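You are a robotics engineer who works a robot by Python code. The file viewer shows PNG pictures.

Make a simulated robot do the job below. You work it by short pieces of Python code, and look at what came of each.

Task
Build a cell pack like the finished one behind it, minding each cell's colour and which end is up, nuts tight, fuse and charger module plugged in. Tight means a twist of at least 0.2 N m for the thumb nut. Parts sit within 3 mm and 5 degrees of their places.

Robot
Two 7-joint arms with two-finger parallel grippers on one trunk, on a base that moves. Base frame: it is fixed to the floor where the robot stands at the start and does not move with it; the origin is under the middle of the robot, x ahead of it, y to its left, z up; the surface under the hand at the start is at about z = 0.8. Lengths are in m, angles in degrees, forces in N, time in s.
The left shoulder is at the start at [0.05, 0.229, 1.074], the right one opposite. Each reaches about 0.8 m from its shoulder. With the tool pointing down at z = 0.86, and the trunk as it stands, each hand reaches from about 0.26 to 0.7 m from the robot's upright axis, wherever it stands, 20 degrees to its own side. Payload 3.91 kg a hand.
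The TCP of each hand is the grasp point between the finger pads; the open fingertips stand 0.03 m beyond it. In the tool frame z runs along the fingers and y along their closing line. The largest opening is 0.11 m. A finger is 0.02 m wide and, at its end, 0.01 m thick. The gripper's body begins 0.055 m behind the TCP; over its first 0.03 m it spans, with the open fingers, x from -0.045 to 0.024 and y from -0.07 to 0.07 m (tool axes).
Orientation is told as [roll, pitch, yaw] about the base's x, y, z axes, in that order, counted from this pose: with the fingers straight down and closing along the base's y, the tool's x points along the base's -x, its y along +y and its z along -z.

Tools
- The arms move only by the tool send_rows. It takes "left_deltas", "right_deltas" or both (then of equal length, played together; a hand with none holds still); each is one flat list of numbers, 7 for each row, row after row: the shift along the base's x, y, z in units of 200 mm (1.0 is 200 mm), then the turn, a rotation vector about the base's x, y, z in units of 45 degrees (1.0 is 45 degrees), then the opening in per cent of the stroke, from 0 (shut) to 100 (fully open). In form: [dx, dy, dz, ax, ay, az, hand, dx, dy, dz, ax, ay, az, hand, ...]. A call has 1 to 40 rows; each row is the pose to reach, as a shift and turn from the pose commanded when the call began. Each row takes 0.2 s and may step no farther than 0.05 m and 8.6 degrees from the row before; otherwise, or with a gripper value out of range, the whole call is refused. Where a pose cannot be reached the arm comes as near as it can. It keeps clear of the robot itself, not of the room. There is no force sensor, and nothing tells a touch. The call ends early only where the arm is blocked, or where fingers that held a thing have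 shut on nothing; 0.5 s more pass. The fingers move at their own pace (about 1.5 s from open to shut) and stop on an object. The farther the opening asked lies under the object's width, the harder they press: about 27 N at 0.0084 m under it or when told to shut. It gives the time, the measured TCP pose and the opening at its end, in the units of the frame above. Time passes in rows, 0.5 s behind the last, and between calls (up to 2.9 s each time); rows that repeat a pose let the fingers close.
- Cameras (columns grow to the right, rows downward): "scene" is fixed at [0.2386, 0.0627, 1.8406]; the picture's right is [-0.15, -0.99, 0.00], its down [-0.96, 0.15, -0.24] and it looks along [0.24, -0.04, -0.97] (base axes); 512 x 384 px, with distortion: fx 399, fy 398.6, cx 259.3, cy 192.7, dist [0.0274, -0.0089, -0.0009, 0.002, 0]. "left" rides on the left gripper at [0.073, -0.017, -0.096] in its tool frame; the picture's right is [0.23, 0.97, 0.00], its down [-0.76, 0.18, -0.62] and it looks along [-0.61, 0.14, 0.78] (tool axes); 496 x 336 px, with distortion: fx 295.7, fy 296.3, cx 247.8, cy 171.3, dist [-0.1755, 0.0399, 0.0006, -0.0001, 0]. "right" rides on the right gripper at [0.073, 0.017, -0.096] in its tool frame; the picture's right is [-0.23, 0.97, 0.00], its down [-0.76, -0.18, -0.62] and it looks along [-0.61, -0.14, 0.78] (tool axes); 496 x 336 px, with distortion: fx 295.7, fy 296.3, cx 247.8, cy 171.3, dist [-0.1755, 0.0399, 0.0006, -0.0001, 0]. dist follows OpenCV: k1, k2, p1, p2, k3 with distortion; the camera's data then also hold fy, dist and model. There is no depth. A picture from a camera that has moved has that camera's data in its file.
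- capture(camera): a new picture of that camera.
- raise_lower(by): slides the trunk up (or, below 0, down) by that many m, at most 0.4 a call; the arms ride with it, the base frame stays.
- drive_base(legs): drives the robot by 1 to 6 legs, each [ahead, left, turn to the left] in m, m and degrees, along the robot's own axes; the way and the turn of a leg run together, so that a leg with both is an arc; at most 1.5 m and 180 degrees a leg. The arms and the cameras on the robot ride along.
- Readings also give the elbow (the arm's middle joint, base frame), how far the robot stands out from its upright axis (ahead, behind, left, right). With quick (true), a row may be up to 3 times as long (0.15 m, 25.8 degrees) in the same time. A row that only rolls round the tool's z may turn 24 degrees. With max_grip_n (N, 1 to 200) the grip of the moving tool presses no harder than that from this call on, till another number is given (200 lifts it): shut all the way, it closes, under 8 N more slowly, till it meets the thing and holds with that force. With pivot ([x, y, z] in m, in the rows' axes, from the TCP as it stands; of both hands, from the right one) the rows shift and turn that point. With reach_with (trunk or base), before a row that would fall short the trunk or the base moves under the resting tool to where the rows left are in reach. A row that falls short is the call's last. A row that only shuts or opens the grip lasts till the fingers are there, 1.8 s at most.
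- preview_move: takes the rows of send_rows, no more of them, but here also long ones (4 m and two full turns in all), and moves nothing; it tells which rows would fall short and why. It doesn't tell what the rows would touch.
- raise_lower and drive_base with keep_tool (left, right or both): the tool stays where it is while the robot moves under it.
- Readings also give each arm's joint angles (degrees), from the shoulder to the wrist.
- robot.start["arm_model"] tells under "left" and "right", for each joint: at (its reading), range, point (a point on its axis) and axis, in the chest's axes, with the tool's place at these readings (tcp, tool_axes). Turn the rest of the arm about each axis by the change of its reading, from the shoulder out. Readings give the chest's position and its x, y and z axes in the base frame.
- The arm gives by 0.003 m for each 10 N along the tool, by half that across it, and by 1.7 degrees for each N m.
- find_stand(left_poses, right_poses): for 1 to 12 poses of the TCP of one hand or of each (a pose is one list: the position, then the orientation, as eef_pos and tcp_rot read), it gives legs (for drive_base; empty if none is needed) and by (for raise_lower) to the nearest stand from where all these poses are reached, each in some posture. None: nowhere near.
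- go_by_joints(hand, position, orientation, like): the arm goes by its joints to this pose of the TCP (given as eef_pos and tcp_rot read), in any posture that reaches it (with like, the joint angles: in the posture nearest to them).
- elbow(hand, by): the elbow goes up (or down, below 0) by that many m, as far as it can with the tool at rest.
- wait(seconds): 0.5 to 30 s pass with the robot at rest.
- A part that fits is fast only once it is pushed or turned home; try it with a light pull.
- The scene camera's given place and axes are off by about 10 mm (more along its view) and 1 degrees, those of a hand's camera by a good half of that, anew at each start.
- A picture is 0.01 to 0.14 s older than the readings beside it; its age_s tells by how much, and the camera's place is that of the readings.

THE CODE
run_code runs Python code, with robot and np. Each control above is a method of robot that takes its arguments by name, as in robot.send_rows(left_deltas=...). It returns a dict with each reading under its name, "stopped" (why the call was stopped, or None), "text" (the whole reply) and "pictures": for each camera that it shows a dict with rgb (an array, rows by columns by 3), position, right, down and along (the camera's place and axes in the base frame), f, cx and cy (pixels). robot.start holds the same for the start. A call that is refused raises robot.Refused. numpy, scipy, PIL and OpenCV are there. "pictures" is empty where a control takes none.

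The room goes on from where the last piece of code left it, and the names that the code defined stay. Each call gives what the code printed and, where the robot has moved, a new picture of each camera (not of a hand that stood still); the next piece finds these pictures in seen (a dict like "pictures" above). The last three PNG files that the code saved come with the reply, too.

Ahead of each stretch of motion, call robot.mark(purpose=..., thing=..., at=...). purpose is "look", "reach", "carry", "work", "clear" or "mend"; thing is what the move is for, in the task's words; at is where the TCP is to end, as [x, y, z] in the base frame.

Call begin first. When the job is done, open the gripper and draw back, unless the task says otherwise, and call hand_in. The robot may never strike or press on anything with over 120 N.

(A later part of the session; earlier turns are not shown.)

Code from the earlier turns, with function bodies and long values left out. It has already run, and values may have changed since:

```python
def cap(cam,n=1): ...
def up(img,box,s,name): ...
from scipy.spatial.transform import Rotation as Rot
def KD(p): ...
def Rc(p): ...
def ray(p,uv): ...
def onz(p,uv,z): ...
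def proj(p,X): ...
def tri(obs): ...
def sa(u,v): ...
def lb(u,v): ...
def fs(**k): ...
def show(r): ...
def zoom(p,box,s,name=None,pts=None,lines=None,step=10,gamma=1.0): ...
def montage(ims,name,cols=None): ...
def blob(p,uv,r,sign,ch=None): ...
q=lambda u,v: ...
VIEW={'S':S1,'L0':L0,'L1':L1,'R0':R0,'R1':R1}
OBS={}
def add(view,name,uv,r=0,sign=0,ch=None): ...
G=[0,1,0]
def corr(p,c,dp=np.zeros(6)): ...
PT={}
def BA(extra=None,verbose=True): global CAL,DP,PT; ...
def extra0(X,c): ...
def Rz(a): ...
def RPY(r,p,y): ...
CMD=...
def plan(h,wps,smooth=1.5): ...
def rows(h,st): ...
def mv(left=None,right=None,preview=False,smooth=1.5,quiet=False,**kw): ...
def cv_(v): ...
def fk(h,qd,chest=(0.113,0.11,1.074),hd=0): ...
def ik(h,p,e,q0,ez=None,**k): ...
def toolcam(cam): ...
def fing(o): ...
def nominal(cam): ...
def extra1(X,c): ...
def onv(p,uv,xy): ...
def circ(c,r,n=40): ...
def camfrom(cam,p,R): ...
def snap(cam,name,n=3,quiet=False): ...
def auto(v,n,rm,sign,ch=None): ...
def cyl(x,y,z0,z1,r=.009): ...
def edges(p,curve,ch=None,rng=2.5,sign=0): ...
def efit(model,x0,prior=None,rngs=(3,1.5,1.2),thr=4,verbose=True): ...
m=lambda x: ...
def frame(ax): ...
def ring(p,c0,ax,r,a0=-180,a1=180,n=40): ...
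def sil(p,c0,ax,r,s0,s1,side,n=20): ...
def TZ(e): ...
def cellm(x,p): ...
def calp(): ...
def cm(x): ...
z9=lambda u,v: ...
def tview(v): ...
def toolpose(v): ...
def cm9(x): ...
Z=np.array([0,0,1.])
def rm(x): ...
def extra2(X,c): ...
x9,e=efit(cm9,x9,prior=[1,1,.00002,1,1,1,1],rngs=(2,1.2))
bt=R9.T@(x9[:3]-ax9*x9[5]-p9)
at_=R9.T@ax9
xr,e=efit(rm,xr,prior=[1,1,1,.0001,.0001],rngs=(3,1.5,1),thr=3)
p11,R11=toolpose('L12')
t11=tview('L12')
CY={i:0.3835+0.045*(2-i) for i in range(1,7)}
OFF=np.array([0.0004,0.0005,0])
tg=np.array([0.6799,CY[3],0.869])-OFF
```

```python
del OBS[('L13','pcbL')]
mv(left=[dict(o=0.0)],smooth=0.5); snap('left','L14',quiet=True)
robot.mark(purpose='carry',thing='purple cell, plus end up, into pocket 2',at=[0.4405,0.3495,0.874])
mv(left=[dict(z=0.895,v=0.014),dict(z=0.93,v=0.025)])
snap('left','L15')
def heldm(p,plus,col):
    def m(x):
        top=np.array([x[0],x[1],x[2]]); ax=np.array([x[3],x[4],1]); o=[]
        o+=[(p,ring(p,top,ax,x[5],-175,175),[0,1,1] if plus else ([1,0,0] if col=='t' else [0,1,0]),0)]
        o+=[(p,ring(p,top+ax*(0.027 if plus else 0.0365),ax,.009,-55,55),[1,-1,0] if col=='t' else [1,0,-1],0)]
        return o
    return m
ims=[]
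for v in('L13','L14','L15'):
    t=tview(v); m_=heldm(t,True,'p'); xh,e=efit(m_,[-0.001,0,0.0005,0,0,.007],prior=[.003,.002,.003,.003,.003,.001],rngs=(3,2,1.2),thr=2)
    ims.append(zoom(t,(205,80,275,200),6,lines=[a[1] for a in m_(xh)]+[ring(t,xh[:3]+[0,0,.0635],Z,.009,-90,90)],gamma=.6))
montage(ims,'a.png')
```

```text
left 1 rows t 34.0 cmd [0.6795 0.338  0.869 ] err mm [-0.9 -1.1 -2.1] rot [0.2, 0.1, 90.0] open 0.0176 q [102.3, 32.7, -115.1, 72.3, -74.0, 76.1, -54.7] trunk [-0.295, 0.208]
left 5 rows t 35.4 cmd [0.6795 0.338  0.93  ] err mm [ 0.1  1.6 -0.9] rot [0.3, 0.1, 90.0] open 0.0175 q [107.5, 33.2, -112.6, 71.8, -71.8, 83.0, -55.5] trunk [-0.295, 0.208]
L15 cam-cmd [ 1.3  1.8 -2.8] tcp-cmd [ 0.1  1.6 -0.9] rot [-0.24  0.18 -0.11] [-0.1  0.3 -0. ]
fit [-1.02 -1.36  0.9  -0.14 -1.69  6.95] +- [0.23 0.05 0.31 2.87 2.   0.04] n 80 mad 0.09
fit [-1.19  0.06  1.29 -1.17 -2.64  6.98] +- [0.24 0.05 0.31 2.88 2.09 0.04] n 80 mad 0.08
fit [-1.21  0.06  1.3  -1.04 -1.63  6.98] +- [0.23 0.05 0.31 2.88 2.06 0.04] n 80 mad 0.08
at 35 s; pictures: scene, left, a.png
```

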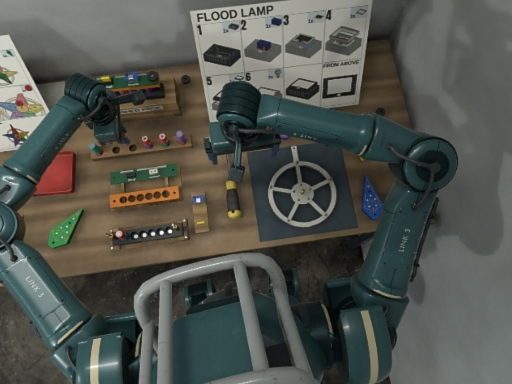

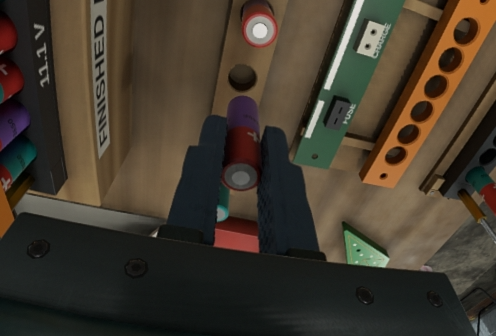

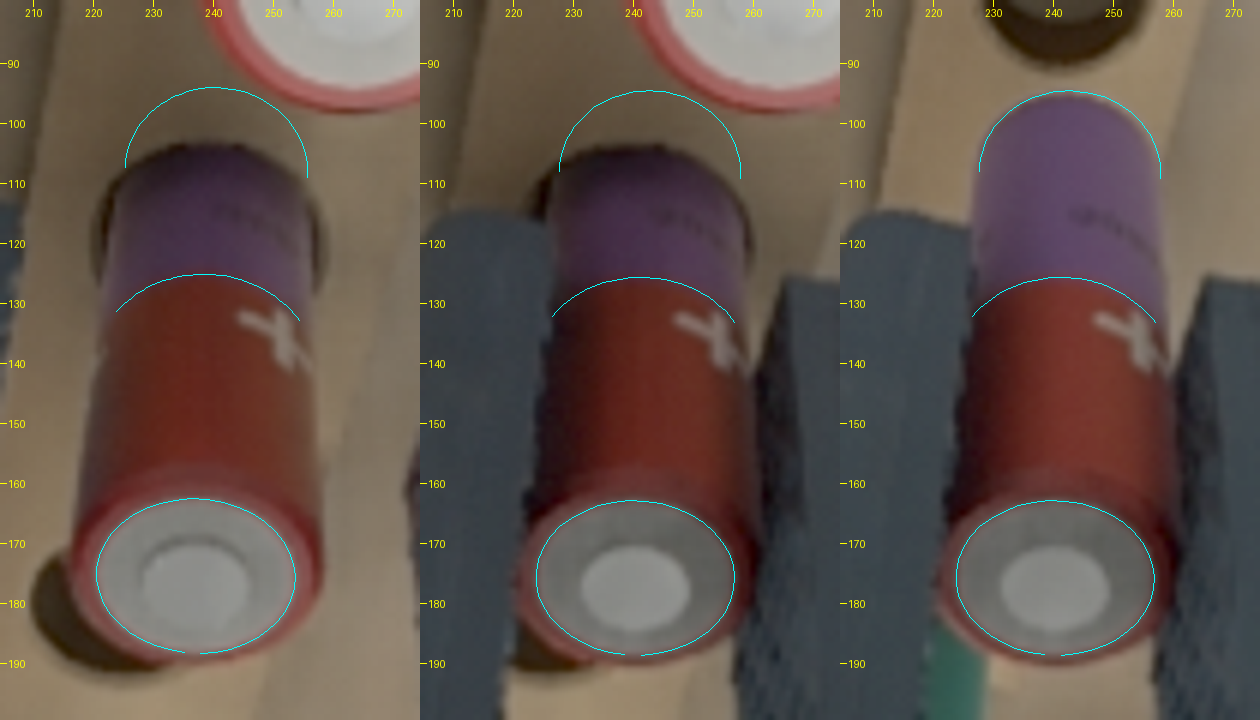

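```python
S1xy=np.array([0.4403,0.3715])
def hover(k,xh,pre=[]):
    tg=np.r_[S1xy+[0,-.022*(k-1)+xh[0]],0.828+xh[2]+.0635]-OFF
    mv(left=pre+[dict(p=[0.65,CMD['left']['p'][1]*.88+tg[1]*.12,0.95],v=.028),dict(p=[0.47,tg[1]-.003+(CMD['left']['p'][1]-tg[1])*.1,0.95],v=.035),dict(p=tg+[0,-.002,0.03],v=.022),dict(p=tg,v=.015)],smooth=2)
def heldm(p,plus,col,bottom=False):
    def m(x):
        top=np.array([x[0],x[1],x[2]]); ax=np.array([x[3],x[4],1]); o=[]
        o+=[(p,ring(p,top,ax,x[5],-175,175),[0,1,1] if plus else ([1,0,0] if col=='t' else [0,1,0]),0)]
        o+=[(p,ring(p,top+ax*(0.027 if plus else 0.0365),ax,.009,-55,55),[1,-1,0] if col=='t' else [1,0,-1],0)]
        if bottom: o+=[(p,ring(p,top+ax*.063,ax,.0089,-75,75),([-1,.5,.5] if col=='t' else [.5,-1,.5]) if plus else [1,-1,0],0)]
        return o
    return m
def pockets(v,ks,rims=None):
    c=cv_(v); rims=ks if rims is None else rims
    m=lambda x:[(c,proj(c,circ([x[0]+x[3]*.022*(i-ks[0]),x[1]-.022*(i-1),x[2]],.01055)),[1,1,1],-1) for i in rims]+[(c,proj(c,circ([x[0]+x[3]*.022*(i-ks[0]),x[1]-.022*(i-1),x[2]-.014],.00512)),[1,1,1],1) for i in ks]
    x,e=efit(m,[S1xy[0],S1xy[1],.823,0],prior=[.003,.003,.001,.004],rngs=(4,1.5,1))
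    return x,[(a[1],(255,255,0)) for a in m(x)]
def measure(v,k,plus,col,xh):
    snap('left',v); t=tview(v); m_=heldm(t,plus,col,True)
    xh,e=efit(m_,xh,prior=[.002,.002,.001,.005,.005,.0005],rngs=(2.5,1.5,1.2),thr=2)
    xp,L=pockets(v,[i for i in(k+1,k+2) if i<=6])
    p,R=toolpose(v); b=p+R@(xh[:3]+.0635*np.array([xh[3],xh[4],1]))
    d=np.array([xp[0]-xp[3]*.022,xp[1]-.022*(k-1),xp[2]])-b; print('rim - bottom mm',(d*1e3).round(2))
    zoom(t,(190,0,310,200),4.5,'a.png',lines=[a[1] for a in m_(xh)]+L,gamma=.6); return d,xh
hover(2,xh)
d,xh=measure('L16',2,True,'p',xh)
```

```text
left 13 rows t 38.2 cmd [0.4399 0.3478 0.8928] err mm [-1.  -0.3 -2.1] rot [0.3, 0.1, 90.0] open 0.0175 q [118.6, 63.8, -120.5, 133.8, -83.8, 78.4, -24.0] trunk [-0.295, 0.208]
L16 cam-cmd [-0.3  1.7 -2.6] tcp-cmd [-1.  -0.3 -2.1] rot [-0.22  0.29 -0.11] [-0.1  0.3 -0. ]
fit [-1.43  0.1   1.57  5.11 -5.95  7.  ] +- [0.25 0.06 0.33 2.3  1.36 0.04] n 120 mad 0.16
fit [440.23 371.77 822.82  -3.24] +- [0.04 0.06 0.22 1.76] n 159 mad 0.08
rim - bottom mm [ 0.81  0.62 -3.49]
at 38 s; pictures: scene, left, a.png
```

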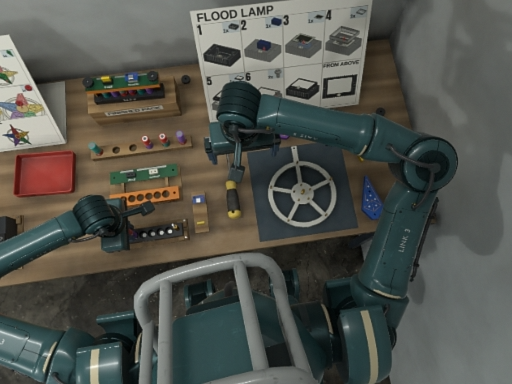

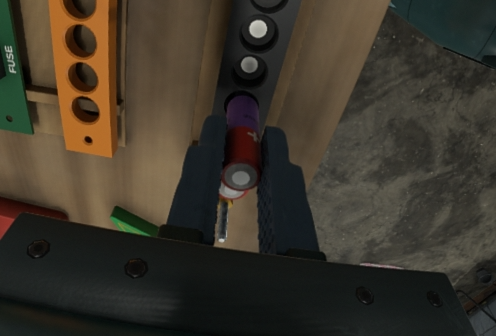

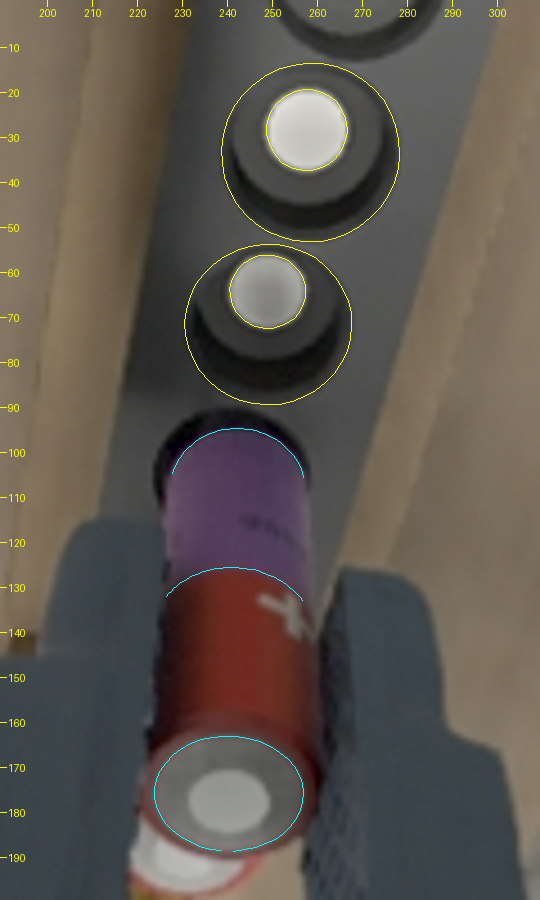

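```python
def insert(v,k,d,xh,plus,col,ks=None):
    mv(left=[dict(d=[d[0],d[1],min(d[2]+.002,0)],n=1),dict(z=CMD['left']['p'][2]+d[2]-0.0138,v=0.006)],smooth=1)
    snap('left',v); t=tview(v); m_=heldm(t,plus,col)
    x2,e=efit(m_,xh,prior=[.002,.002,.002,.005,.005,.0005],rngs=(2.5,1.5,1.2),thr=2)
    xp,L=pockets(v,[i for i in(k+1,k+2) if i<=6])
    p,R=toolpose(v); b=p+R@(x2[:3]+.0635*np.array([x2[3],x2[4],1]))
    dd=np.array([xp[0],xp[1]-.022*(k-1),xp[2]])-b; print('seated: rim - bottom mm',(dd*1e3).round(2))
    zoom(t,(190,0,310,200),4.5,'a.png',lines=[a[1] for a in m_(x2)]+L,gamma=.6)
    assert dd[2]>0.0118 and abs(x2[2]-xh[2])<.0015
def release_next(what,n,name):
    robot.mark(purpose='clear',thing=what,at=[float(v) for v in CMD['left']['p']+[0,0,.05]])
    mv(left=[dict(o=0.033)],smooth=0.5)
    tg=np.array([0.6805,CY[n]-0.0002,0.870]); p0=CMD['left']['p']
    robot.mark(purpose='reach',thing=name,at=[float(v) for v in tg])
    mv(left=[dict(z=0.92,v=0.025),dict(p=p0*[.88,.88,0]+tg*[.12,.12,0]+[0,0,.938]),dict(p=p0*[.1,.1,0]+tg*[.9,.9,0]+[0,0,.938],v=.04),dict(p=tg+[0,0,0.048],v=.025),dict(p=tg,v=.02)],smooth=2)
insert('L17',2,d-[0,0.0001,0],xh,True,'p')
release_next('purple cell in pocket 2',1,'teal cell, plus end down')
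snap('left','L18'); t=tview('L18'); m_=heldm(t,False,'t'); xh,e=efit(m_,[-0.0,0,0.001,0,0,.007],prior=[.003,.002,.001,.01,.01,.001],rngs=(4,2,1.2),thr=2)
zoom(t,(205,80,275,200),6,'b.png',lines=[a[1] for a in m_(xh)],gamma=.6)
```

```text
left 5 rows t 39.5 cmd [0.4407 0.3483 0.8755] err mm [-1.5  0.9 -0.4] rot [0.3, 0.2, 90.1] open 0.0175 q [116.2, 63.5, -121.6, 133.6, -86.7, 76.5, -23.6] trunk [-0.295, 0.208]
L17 cam-cmd [-0.7  2.5 -0. ] tcp-cmd [-1.5  0.9 -0.4] rot [-0.15  0.29 -0.1 ] [-0.2  0.3  0.1]
fit [-1.47  0.11  1.65  2.87 -3.09  7.  ] +- [0.34 0.07 0.43 4.47 2.7  0.05] n 80 mad 0.10
fit [439.8  372.62 822.86  -1.97] +- [0.04 0.06 0.19 1.73] n 156 mad 0.11
seated: rim - bottom mm [-0.05  0.18 12.63]
left 1 rows t 40.1 cmd [0.4407 0.3483 0.8755] err mm [-1.5  0.9 -0.5] rot [0.3, 0.2, 90.1] open 0.0335 q [116.2, 63.5, -121.6, 133.6, -86.7, 76.5, -23.6] trunk [-0.295, 0.208]
left 14 rows t 43.3 cmd [0.6805 0.4283 0.87  ] err mm [-1.2  0.6 -2.4] rot [0.0, -0.1, 90.1] open 0.0335 q [102.6, 41.5, -115.9, 69.6, -74.9, 77.3, -65.7] trunk [-0.295, 0.208]
L18 cam-cmd [-0.1  1.2 -1.8] tcp-cmd [-1.2  0.6 -2.4] rot [ 0.08 -0.   -0.08] [0.1 0.  0.1]
fit [ 0.13 -0.61  0.18  8.07 -2.75  6.77] +- [0.5  0.09 0.62 5.82 2.09 0.06] n 80 mad 0.08
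at 43 s; pictures: scene, left, a.png, b.png
```

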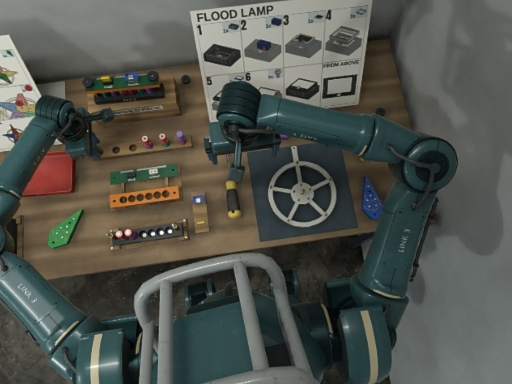

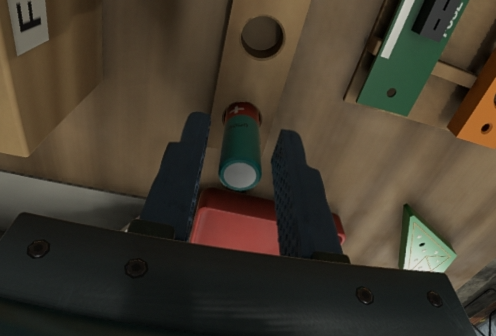

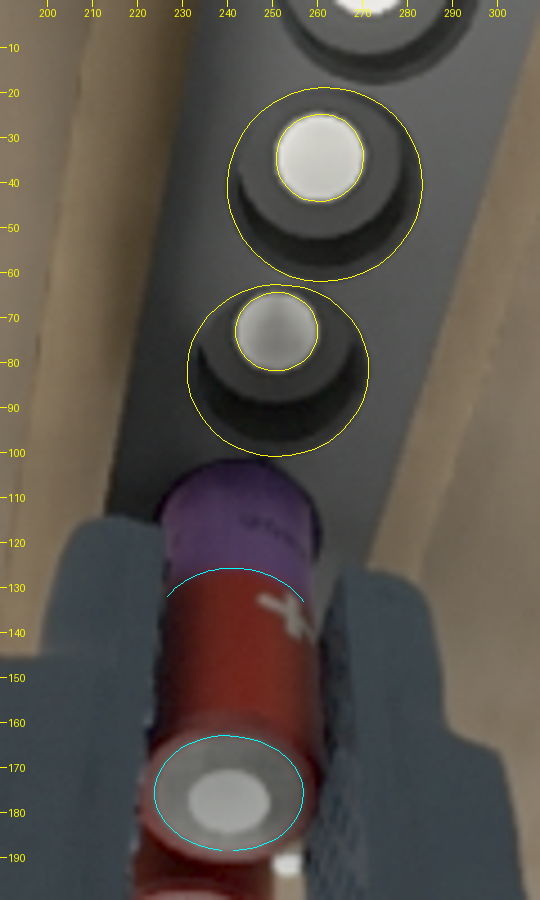

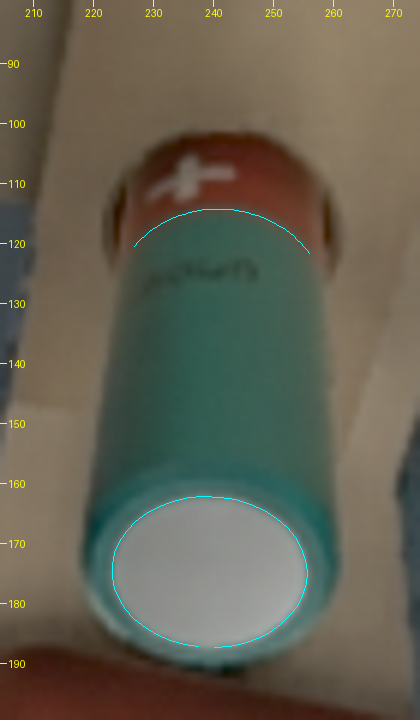

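```python
OFF=np.array([-0.0003,0.0002,-0.0005])
def insert(v,k,d,xh,plus,col,pk=None):
    dep=0.0127 if plus else 0.0117
    mv(left=[dict(d=[d[0],d[1],min(d[2]+.002,0)],n=1),dict(z=CMD['left']['p'][2]+d[2]-dep-.0006,v=0.006)],smooth=1)
    snap('left',v); t=tview(v); m_=heldm(t,plus,col)
    x2,e=efit(m_,xh,prior=[.002,.002,.002,.005,.005,.0005],rngs=(2.5,1.5,1.2),thr=2)
    xp,L=pockets(v,[i for i in(k+1,k+2) if i<=6]) if pk is None else pk(v)
    p,R=toolpose(v); b=p+R@(x2[:3]+.0635*np.array([x2[3],x2[4],1]))
    dd=np.array([xp[0],xp[1]-.022*(k-1),xp[2]])-b; print('seated: rim - bottom mm',(dd*1e3).round(2))
    zoom(t,(190,0,310,200),4.5,'c.png',lines=[a[1] for a in m_(x2)]+L,gamma=.6)
    assert dd[2]>dep-.0013 and abs(x2[2]-xh[2])<.0015
def take(k,what,xh):
    r=mv(left=[dict(o=0.0)],smooth=0.5); assert 0.016<r['left_opening']<0.019
    robot.mark(purpose='carry',thing=what+', into pocket %d'%k,at=[0.4405,0.3717-.022*(k-1),0.876])
    hover(k,xh,pre=[dict(z=0.895,v=0.014),dict(z=0.92,v=0.022)])
take(3,'teal cell, plus end down',xh); xh[1]=0
d,xh=measure('L19',3,False,'t',xh)
```

```text
left 1 rows t 44.1 cmd [0.6805 0.4283 0.87  ] err mm [-1.3  0.7 -2.3] rot [0.0, -0.1, 90.1] open 0.0174 q [102.6, 41.5, -115.9, 69.6, -74.9, 77.3, -65.7] trunk [-0.295, 0.208]
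left 17 rows t 47.8 cmd [0.4406 0.3274 0.8922] err mm [-1.5 -0.2 -1.5] rot [0.1, -0.1, 90.1] open 0.0174 q [118.6, 58.9, -120.4, 133.9, -83.1, 76.5, -19.7] trunk [-0.295, 0.208]
L19 cam-cmd [-0.2  1.2  0.5] tcp-cmd [-1.5 -0.2 -1.5] rot [ 0.16  0.19 -0.12] [0.1 0.1 0.1]
fit [ 0.45 -0.04  0.06  7.04 -0.4   6.78] +- [0.28 0.06 0.36 2.61 1.14 0.04] n 120 mad 0.11
fit [440.52 371.42 823.1   -1.55] +- [0.04 0.06 0.23 1.76] n 157 mad 0.08
rim - bottom mm [ 0.53  0.47 -5.22]
at 48 s; pictures: scene, left, a.png
```

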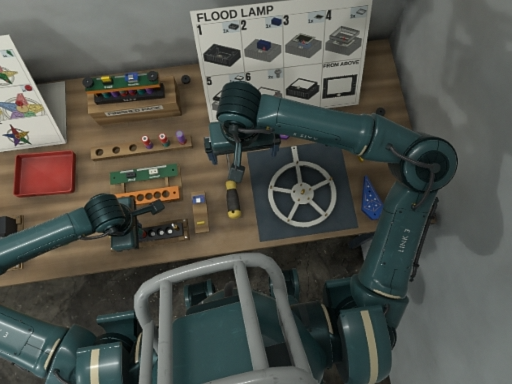

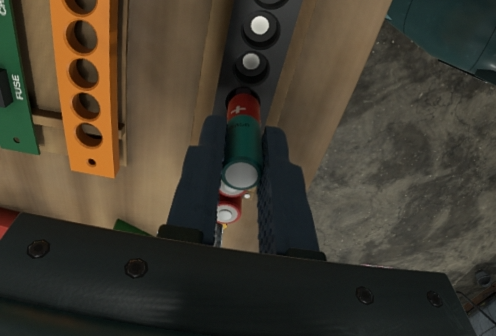

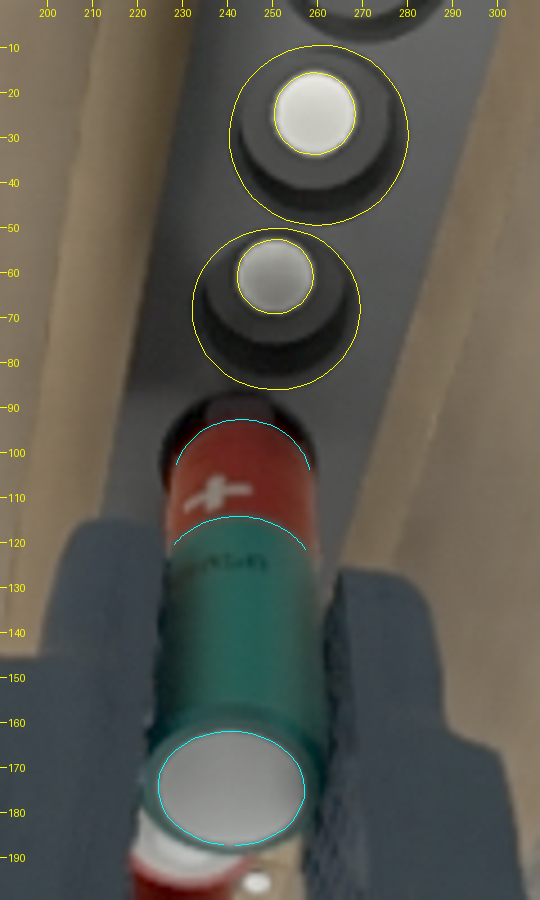

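```python
def look_cell(v,plus,col):
    snap('left',v); t=tview(v); m_=heldm(t,plus,col); xh,e=efit(m_,[-0.0,0,0.0005,0,0,.0069],prior=[.003,.002,.001,.01,.01,.001],rngs=(4,2,1.2),thr=2)
    zoom(t,(205,80,275,200),6,'b.png',lines=[a[1] for a in m_(xh)],gamma=.6); return xh
insert('L20',3,d,xh,False,'t')
release_next('teal cell in pocket 3',6,'purple cell, plus end down')
xh=look_cell('L21',False,'p')
```

```text
left 5 rows t 49.1 cmd [0.4411 0.3279 0.8747] err mm [-1.4 -0.3 -0.3] rot [0.1, 0.0, 90.1] open 0.0174 q [116.0, 58.5, -121.5, 133.6, -86.2, 74.6, -19.2] trunk [-0.295, 0.208]
L20 cam-cmd [-0.8  0.8 -0.8] tcp-cmd [-1.4 -0.3 -0.3] rot [0.13 0.13 0.  ] [-0.   0.1  0.1]
fit [ 0.41 -0.04  0.11  7.61  0.47  6.78] +- [0.38 0.08 0.49 4.34 1.95 0.05] n 80 mad 0.08
fit [440.2  371.85 822.58   2.49] +- [0.03 0.05 0.18 1.68] n 157 mad 0.08
seated: rim - bottom mm [-0.17  0.63 11.87]
left 1 rows t 49.7 cmd [0.4411 0.3279 0.8747] err mm [-1.3 -0.1 -0.4] rot [0.1, 0.0, 90.1] open 0.0332 q [116.0, 58.6, -121.5, 133.6, -86.2, 74.6, -19.2] trunk [-0.295, 0.208]
left 14 rows t 52.8 cmd [0.6805 0.2033 0.87  ] err mm [ 0.9  0.8 -1.1] rot [0.1, 0.0, 90.1] open 0.0332 q [100.3, 15.1, -112.4, 65.5, -72.4, 76.9, -43.7] trunk [-0.295, 0.208]
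L21 cam-cmd [ 0.6  0.1 -1.5] tcp-cmd [ 0.9  0.8 -1.1] rot [ 0.    0.1  -0.12] [-0.   0.1  0.1]
fit [ 1.03  0.32  0.39  2.62 -3.57  6.72] +- [0.5  0.1  0.64 5.8  2.13 0.06] n 80 mad 0.06
at 53 s; pictures: scene, left, c.png, b.png
```

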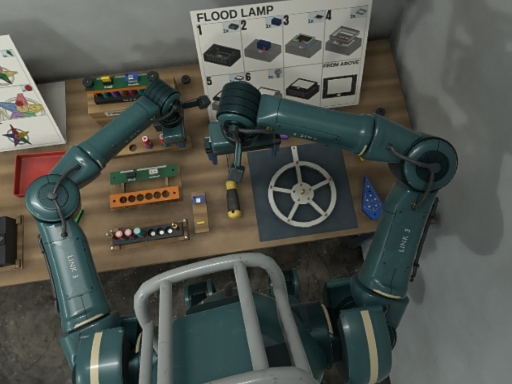

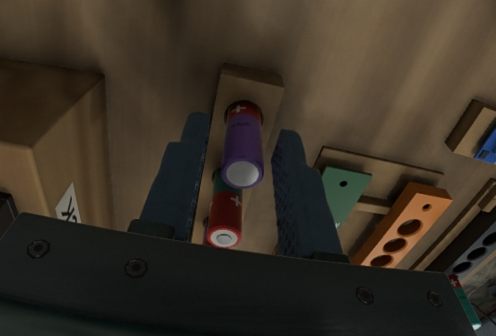

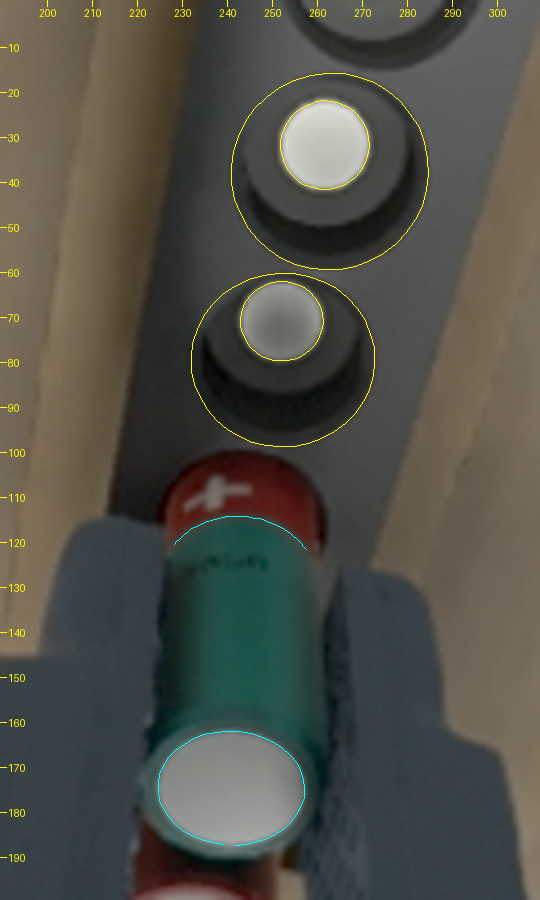

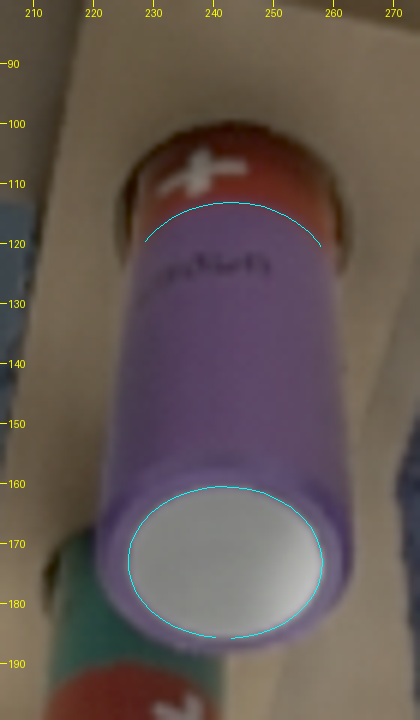

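```python
OFF=np.array([-0.0007,-0.0004,0.0])
take(4,'purple cell, plus end down',xh); xh[1]=0
d,xh=measure('L22',4,False,'p',xh)
```

```text
left 1 rows t 53.6 cmd [0.6805 0.2033 0.87  ] err mm [ 0.9  0.8 -1. ] rot [0.1, 0.0, 90.1] open 0.0176 q [100.3, 15.1, -112.3, 65.5, -72.4, 76.9, -43.7] trunk [-0.295, 0.208]
left 17 rows t 57.4 cmd [0.441  0.3069 0.8919] err mm [-1.5  0.6 -1.4] rot [0.1, 0.0, 90.1] open 0.0176 q [117.1, 54.3, -118.9, 133.3, -82.7, 75.1, -15.9] trunk [-0.295, 0.208]
L22 cam-cmd [ 1.2  1.2 -0.2] tcp-cmd [-1.5  0.6 -1.4] rot [ 0.11  0.07 -0.08] [-0.   0.1  0.1]
fit [ 1.45 -0.19 -0.18 -0.89 -3.93  6.67] +- [0.28 0.06 0.37 2.61 1.11 0.04] n 120 mad 0.10
fit [441.13 371.98 822.94   2.54] +- [0.04 0.06 0.22 1.79] n 157 mad 0.09
rim - bottom mm [-0.19 -0.14 -5.15]
at 57 s; pictures: scene, left, a.png
```

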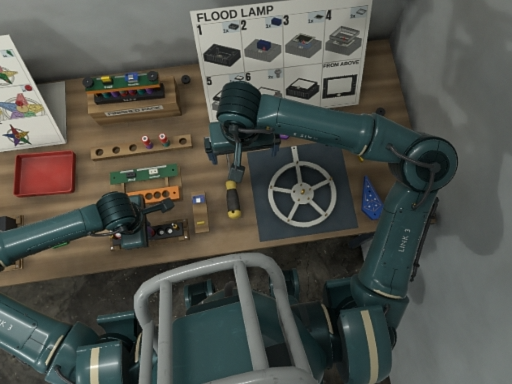

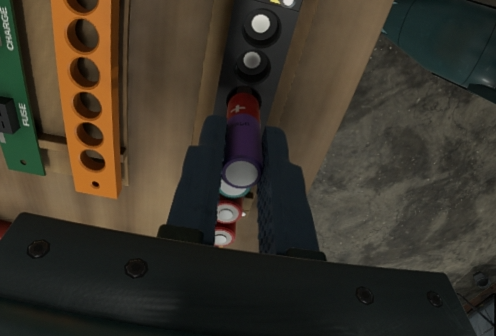

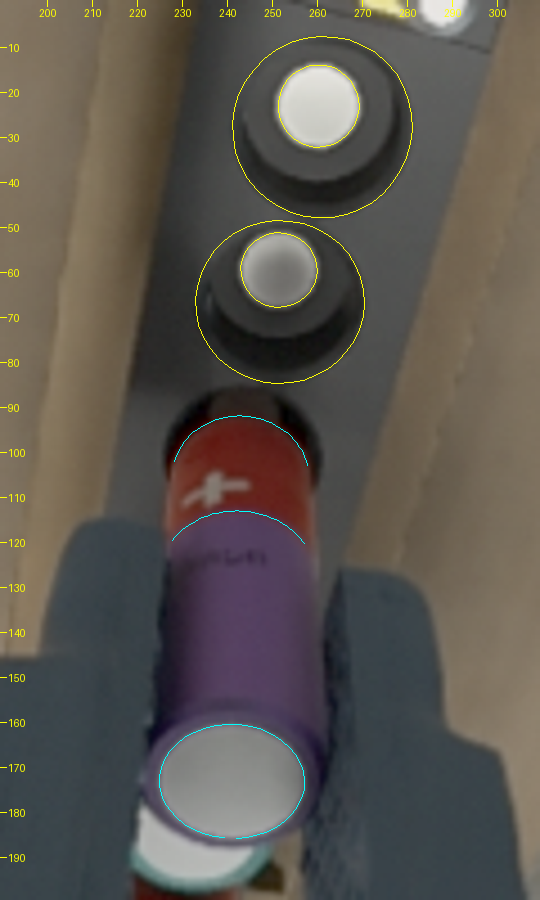

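```python
insert('L23',4,d*[0,0,1],xh,False,'p')
release_next('purple cell in pocket 4',5,'teal cell, plus end up')
xh=look_cell('L24',True,'t'); assert np.abs(xh[:3]).max()<.003
take(5,'teal cell, plus end up',xh); xh[1]=0
d,xh=measure('L25',5,True,'t',xh)
```

```text
left 5 rows t 58.6 cmd [0.441  0.3069 0.8744] err mm [-1.5 -0.4  0.5] rot [0.2, 0.2, 90.1] open 0.0176 q [114.8, 54.1, -120.0, 133.3, -85.6, 73.3, -15.3] trunk [-0.295, 0.208]
L23 cam-cmd [1.  1.1 0.5] tcp-cmd [-1.5 -0.4  0.5] rot [-0.19  0.13 -0.06] [-0.2  0.2  0.1]
fit [ 1.24 -0.14  0.1   0.28 -3.06  6.69] +- [0.38 0.08 0.49 4.33 1.93 0.05] n 80 mad 0.07
fit [440.87 372.59 822.09   1.87] +- [0.03 0.05 0.18 1.68] n 157 mad 0.09
seated: rim - bottom mm [-0.15  0.91 10.94]
left 1 rows t 59.4 cmd [0.441  0.3069 0.8744] err mm [-0.7  0.8 -0.8] rot [0.2, 0.2, 90.1] open 0.033 q [114.7, 54.3, -120.1, 133.3, -86.0, 73.3, -15.3] trunk [-0.295, 0.208]
left 14 rows t 62.7 cmd [0.6805 0.2483 0.87  ] err mm [-0.1  0.5 -3.2] rot [0.2, 0.2, 90.1] open 0.033 q [101.4, 21.4, -114.0, 69.1, -72.4, 75.8, -46.9] trunk [-0.295, 0.208]
L24 cam-cmd [ 1.2  1.3 -1.7] tcp-cmd [-0.1  0.5 -3.2] rot [-0.18  0.07 -0.02] [-0.2  0.2  0.1]
fit [ 0.81  0.64  0.69 -2.14 -0.73  6.94] +- [0.44 0.09 0.56 6.29 2.7  0.06] n 80 mad 0.09
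left 1 rows t 63.4 cmd [0.6805 0.2483 0.87  ] err mm [ 0.   0.4 -3.2] rot [0.2, 0.2, 90.1] open 0.0176 q [101.4, 21.4, -114.0, 69.1, -72.4, 75.8, -46.9] trunk [-0.295, 0.208]
left 16 rows t 67.1 cmd [0.441  0.2847 0.8922] err mm [-0.8 -1.  -1.5] rot [0.2, 0.2, 90.1] open 0.0175 q [117.5, 49.1, -118.7, 132.6, -81.4, 72.8, -12.4] trunk [-0.295, 0.208]
L25 cam-cmd [ 0.1  0.9 -1.5] tcp-cmd [-0.8 -1.  -1.5] rot [-0.13  0.14 -0.07] [-0.2  0.2  0.1]
fit [ 0.64  0.02  0.59  0.8  -7.29  6.96] +- [0.24 0.05 0.32 2.18 1.16 0.04] n 120 mad 0.11
fit [440.46 372.16 821.84   0.  ] +- [0.06 0.17 0.52 4.  ] n 73 mad 0.16
rim - bottom mm [-0.6   0.34 -5.36]
at 67 s; pictures: scene, left, c.png, b.png, a.png
```

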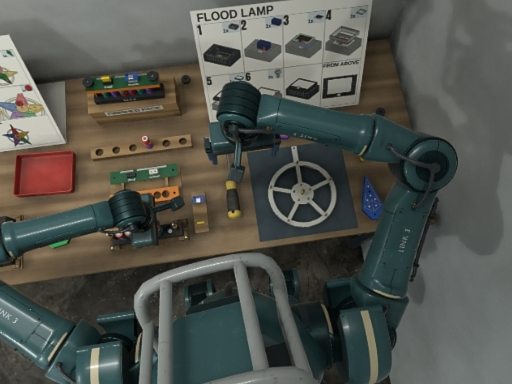

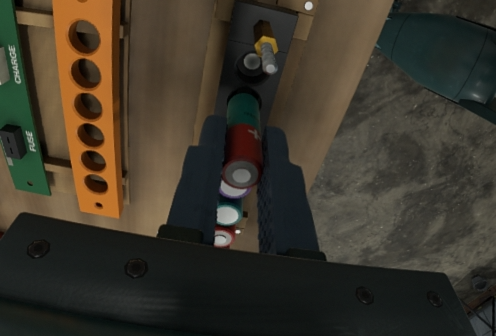

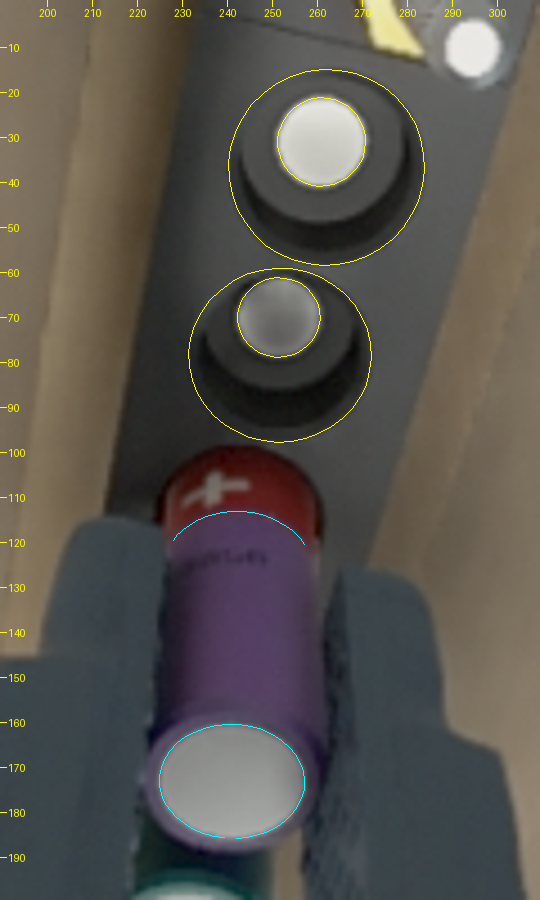

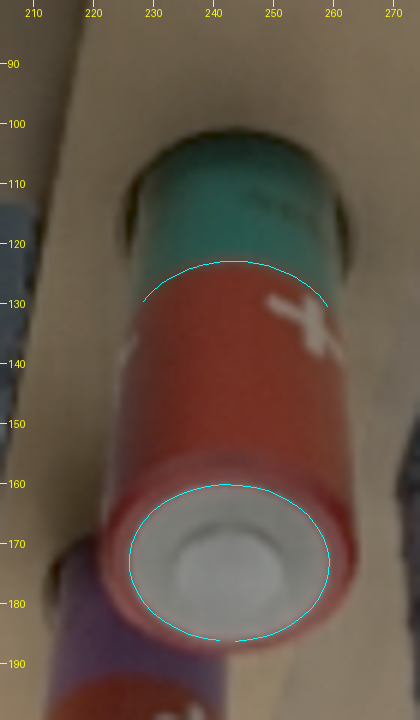

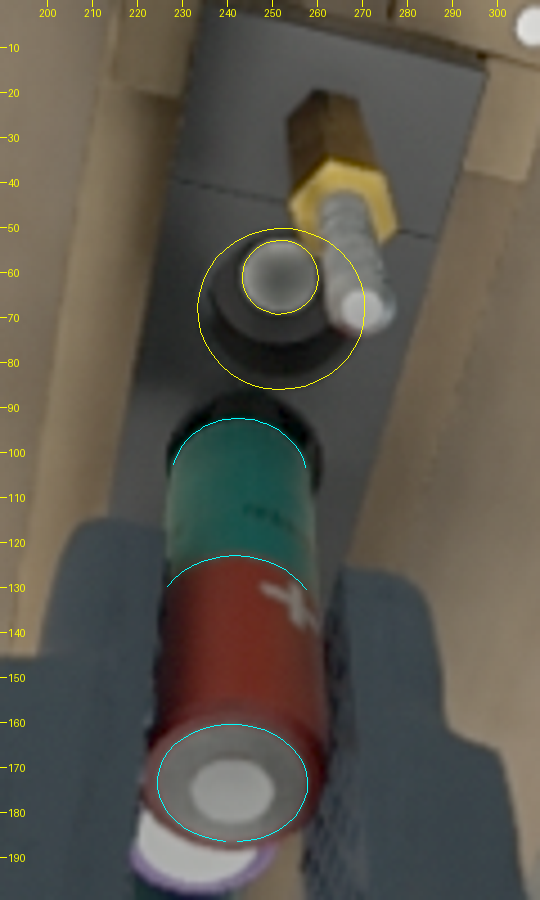

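```python
nomp=lambda v:(np.array([0.4405,0.372,0.8228,0]),[])
insert('L26',5,np.array([-0.0003,0.0001,-0.0045]),xh,True,'t',pk=nomp)
release_next('teal cell in pocket 5',4,'purple cell, plus end up')
xh=look_cell('L27',True,'p'); assert np.abs(xh[:3]).max()<.003
OFF=np.array([-0.0003,-0.0005,0.0])
take(6,'purple cell, plus end up',xh); xh[1]=0
snap('left','L28'); c=cv_('L28'); t=tview('L28')
m_=heldm(t,True,'p'); xh,e=efit(m_,xh,prior=[.001,.001,.0005,.003,.003,.0005],rngs=(2.5,1.5,1.2),thr=2)
ob=[(cv_('L23'),blob(VIEW['L23'],(294.5,10),8.5,1)),(cv_('L25'),blob(VIEW['L25'],(270,68.5),6.5,1))]; print(ob[0][1],ob[1][1],tri(ob))
st=tri(ob)[0]
montage([zoom(t,(190,0,330,200),4.5,lines=[a[1] for a in m_(xh)]+[(proj(c,circ([0.4405,0.262,.8228],.01055)),(255,255,0))],pts=proj(c,[st,PT['screw1'],PT['screw2']]),gamma=.6),zoom(VIEW['L26'],(190,0,330,200),4.5,pts=proj(cv_('L26'),[st,PT['screw1'],PT['screw2']]),gamma=.6)],'a.png')
p,R=toolpose('L28'); print('bottom',p+R@(xh[:3]+[0,0,.0635]))
```

```text
left 5 rows t 68.5 cmd [0.4407 0.2848 0.8744] err mm [ 0.  -0.1 -0.4] rot [0.1, 0.3, 90.0] open 0.0175 q [115.0, 48.9, -120.0, 132.7, -84.8, 71.1, -11.4] trunk [-0.295, 0.208]
L26 cam-cmd [-0.   0.5 -1.3] tcp-cmd [ 0.  -0.1 -0.4] rot [-0.34 -0.08 -0.1 ] [-0.3  0.1 -0. ]
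fit [ 0.6   0.03  0.66  0.19 -3.87  6.96] +- [0.33 0.07 0.43 4.45 2.53 0.05] n 80 mad 0.10
seated: rim - bottom mm [-0.4  -0.02 13.09]
left 1 rows t 69.0 cmd [0.4407 0.2848 0.8744] err mm [-1.4 -0.2 -0.3] rot [0.0, -0.1, 90.0] open 0.0332 q [115.1, 48.7, -120.1, 132.7, -85.0, 71.3, -11.2] trunk [-0.295, 0.208]
left 14 rows t 72.3 cmd [0.6805 0.2933 0.87  ] err mm [-1.  -0.1 -0.4] rot [0.0, -0.1, 90.0] open 0.0332 q [101.9, 27.3, -114.4, 71.3, -73.6, 76.0, -50.4] trunk [-0.295, 0.208]
L27 cam-cmd [ 1.3  0.7 -1.1] tcp-cmd [-1.  -0.1 -0.4] rot [ 0.02 -0.09 -0.09] [ 0.1 -0.   0. ]
fit [ 0.88  0.27  1.55 -6.65  4.27  6.9 ] +- [0.44 0.09 0.57 6.32 2.69 0.06] n 80 mad 0.08
left 1 rows t 73.0 cmd [0.6805 0.2933 0.87  ] err mm [-0.9  0.  -0.5] rot [0.0, -0.1, 90.0] open 0.0174 q [101.9, 27.3, -114.4, 71.3, -73.6, 76.0, -50.4] trunk [-0.295, 0.208]
left 16 rows t 76.5 cmd [0.4406 0.2629 0.8931] err mm [-1.8  1.2 -2.6] rot [0.0, 0.0, 90.0] open 0.0173 q [116.5, 44.5, -117.1, 131.8, -80.8, 72.1, -8.7] trunk [-0.295, 0.208]
L28 cam-cmd [ 0.4  1.6 -1.3] tcp-cmd [-1.8  1.2 -2.6] rot [ 0.02 -0.09 -0.09] [0. 0. 0.]
fit [ 1.19 -0.13  1.12 -4.55  6.43  6.87] +- [0.2  0.05 0.27 2.59 2.06 0.03] n 80 mad 0.09
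[294.5265  10.268 ] [270.0578  68.0068] (array([0.4401, 0.2401, 0.8845]), [array([0.5, 0.2]), array([-0.4, -0.2])])
bottom [0.4403 0.2625 0.8273]
at 77 s; pictures: scene, left, c.png, b.png, a.png
```

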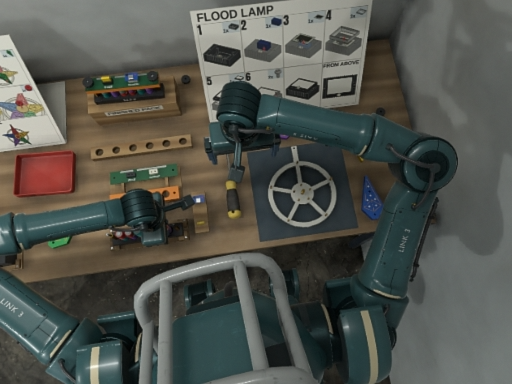

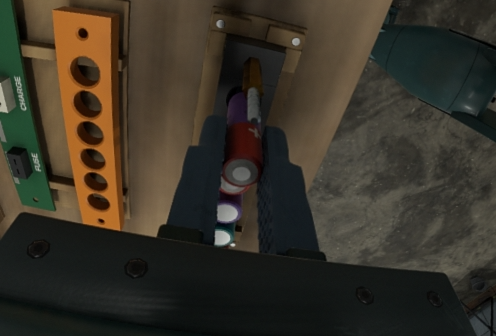

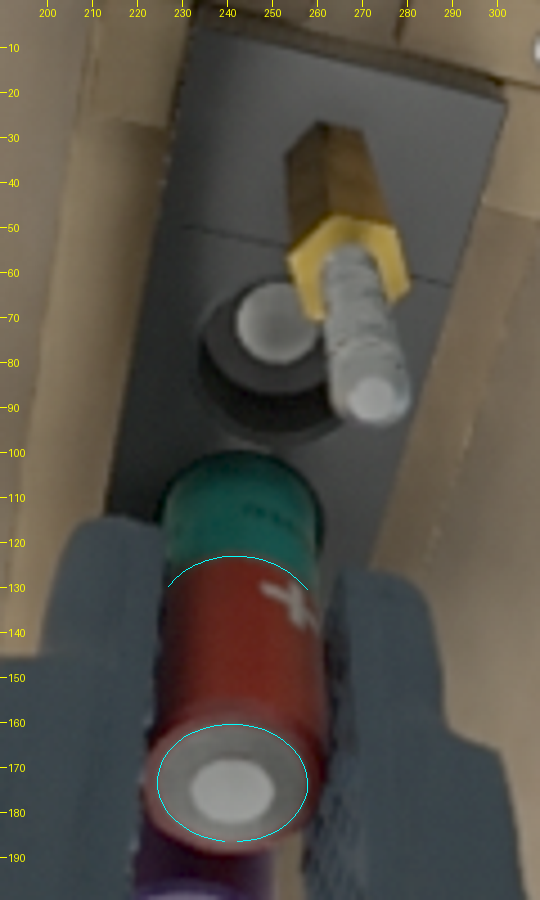

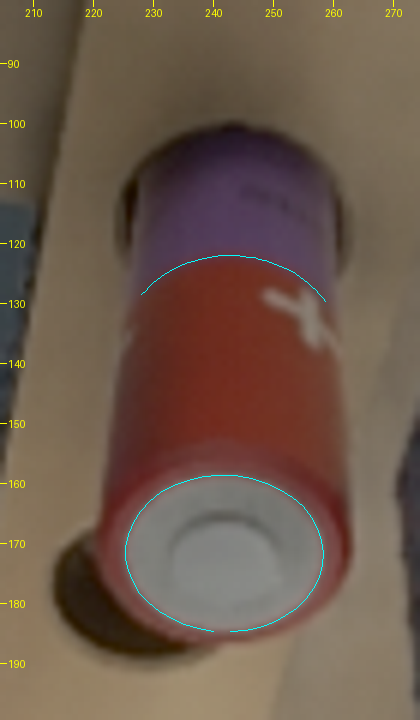

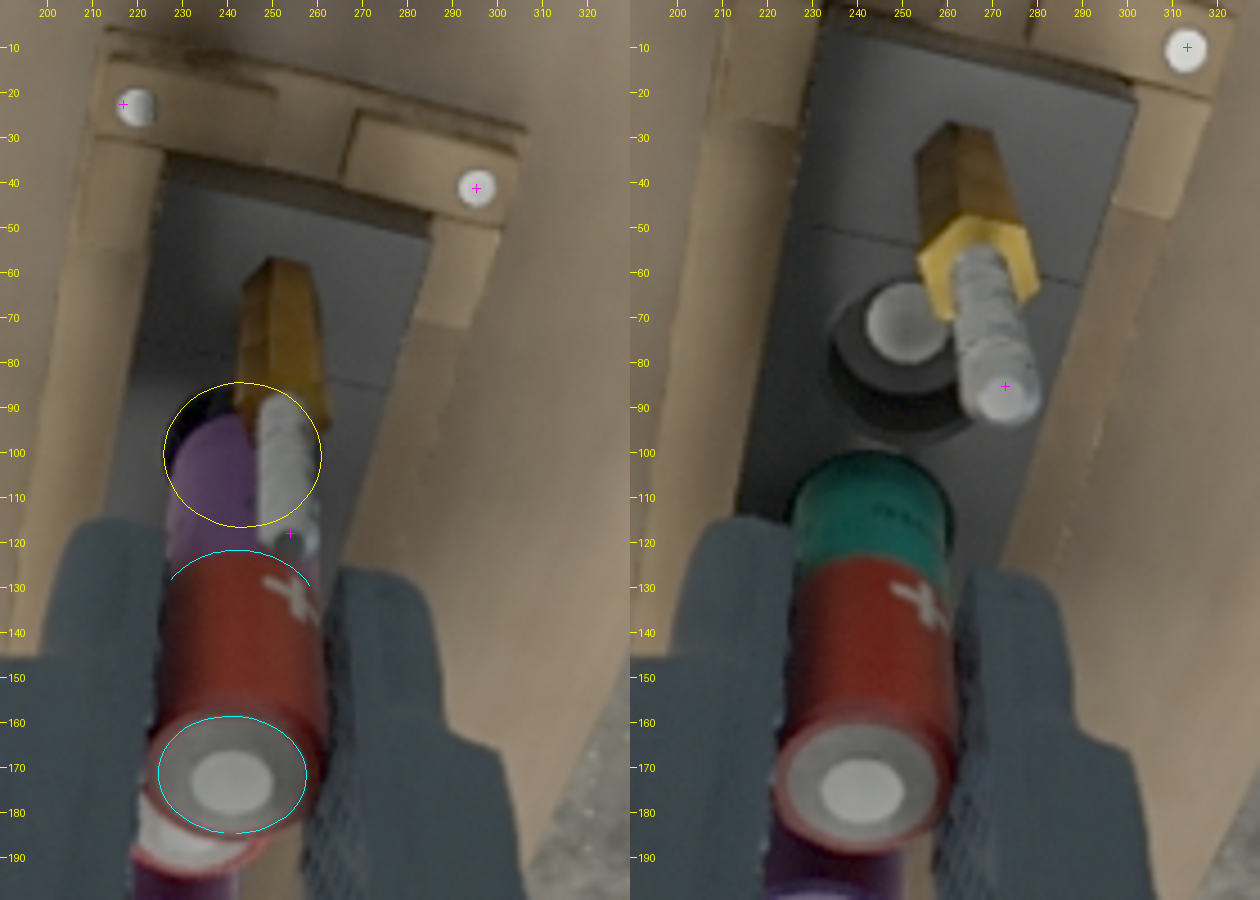

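```python
insert('L29',6,np.array([0.0001,-0.0003,-0.0045]),xh,True,'p',pk=nomp)
robot.mark(purpose='clear',thing='purple cell in pocket 6',at=[0.44,0.263,0.93])
mv(left=[dict(o=0.033)],smooth=0.5)
tg=np.array([0.5378,0.3163,0.843])
robot.mark(purpose='reach',thing='orange cell holder',at=[float(v) for v in tg])
mv(left=[dict(z=0.92,v=0.025),dict(p=[0.47,0.278,0.932],o=0.05,v=.03),dict(p=tg+[-.008,-.004,0.07],v=.03),dict(p=tg+[0,0,0.04],v=.025),dict(p=tg,v=.016)],smooth=2)
snap('left','L30'); S3=cap('scene',4)
def bar(x,s,t_,z=0):
    """points on a bar held across the fingers: x=(cx,cy,cz,yaw,pitch,roll); s along the bar (tool x), t_ across (tool y)"""
    R=Rot.from_euler('zyx',x[3:6]).as_matrix(); s,t_=np.broadcast_arrays(s,t_); return np.array(x[:3])+np.stack([s,t_,0*s+z],-1)@R.T
def barc(x,s,r,a0=0,a1=360,z=0,n=40):
    a=np.radians(np.linspace(a0,a1,n)); return bar(x,s+r*np.cos(a),r*np.sin(a),z)
t=tview('L30'); x0=[0,0,0.0165,0,0,0]
zoom(t,(130,0,370,260),4,'a.png',lines=[proj(t,barc(x0,s,.0105)) for s in(.055,.033,.011,-.011,-.033,-.055)]+[proj(t,bar(x0,np.linspace(-.089,.06,30),w)) for w in(-.017,.017)],gamma=.7)
zoom(S3,(90,150,220,260),7,'b.png')
```

```text
left 5 rows t 77.9 cmd [0.4407 0.2626 0.8753] err mm [-0.1  0.1 -1.4] rot [-0.1, 0.3, 90.0] open 0.0173 q [115.1, 43.7, -119.3, 131.7, -83.6, 69.6, -7.9] trunk [-0.295, 0.208]
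L29 cam-cmd [0.8 0.6 0.1] tcp-cmd [-0.1  0.1 -1.4] rot [-0.22 -0.01 -0.19] [-0.3 -0.1  0. ]
fit [ 1.16 -0.13  1.16 -5.03  4.3   6.87] +- [0.35 0.07 0.46 4.48 3.32 0.05] n 67 mad 0.09
seated: rim - bottom mm [-0.33  0.29 12.59]
left 1 rows t 78.5 cmd [0.4407 0.2626 0.8753] err mm [-0.7  0.6 -1.4] rot [-0.1, 0.3, 90.0] open 0.0334 q [115.0, 43.9, -119.5, 131.7, -83.8, 69.6, -8.0] trunk [-0.295, 0.208]
left 12 rows t 81.5 cmd [0.5378 0.3163 0.843 ] err mm [-2.9  1.2 -1. ] rot [0.1, 0.0, 90.0] open 0.0492 q [109.2, 46.2, -122.2, 111.4, -83.7, 68.7, -29.8] trunk [-0.295, 0.208]
L30 cam-cmd [ 1.2  3.2 -1.9] tcp-cmd [-2.9  1.2 -1. ] rot [-0.05  0.05 -0.16] [0.  0.1 0. ]
at 81 s; pictures: scene, left, c.png, a.png, b.png
```

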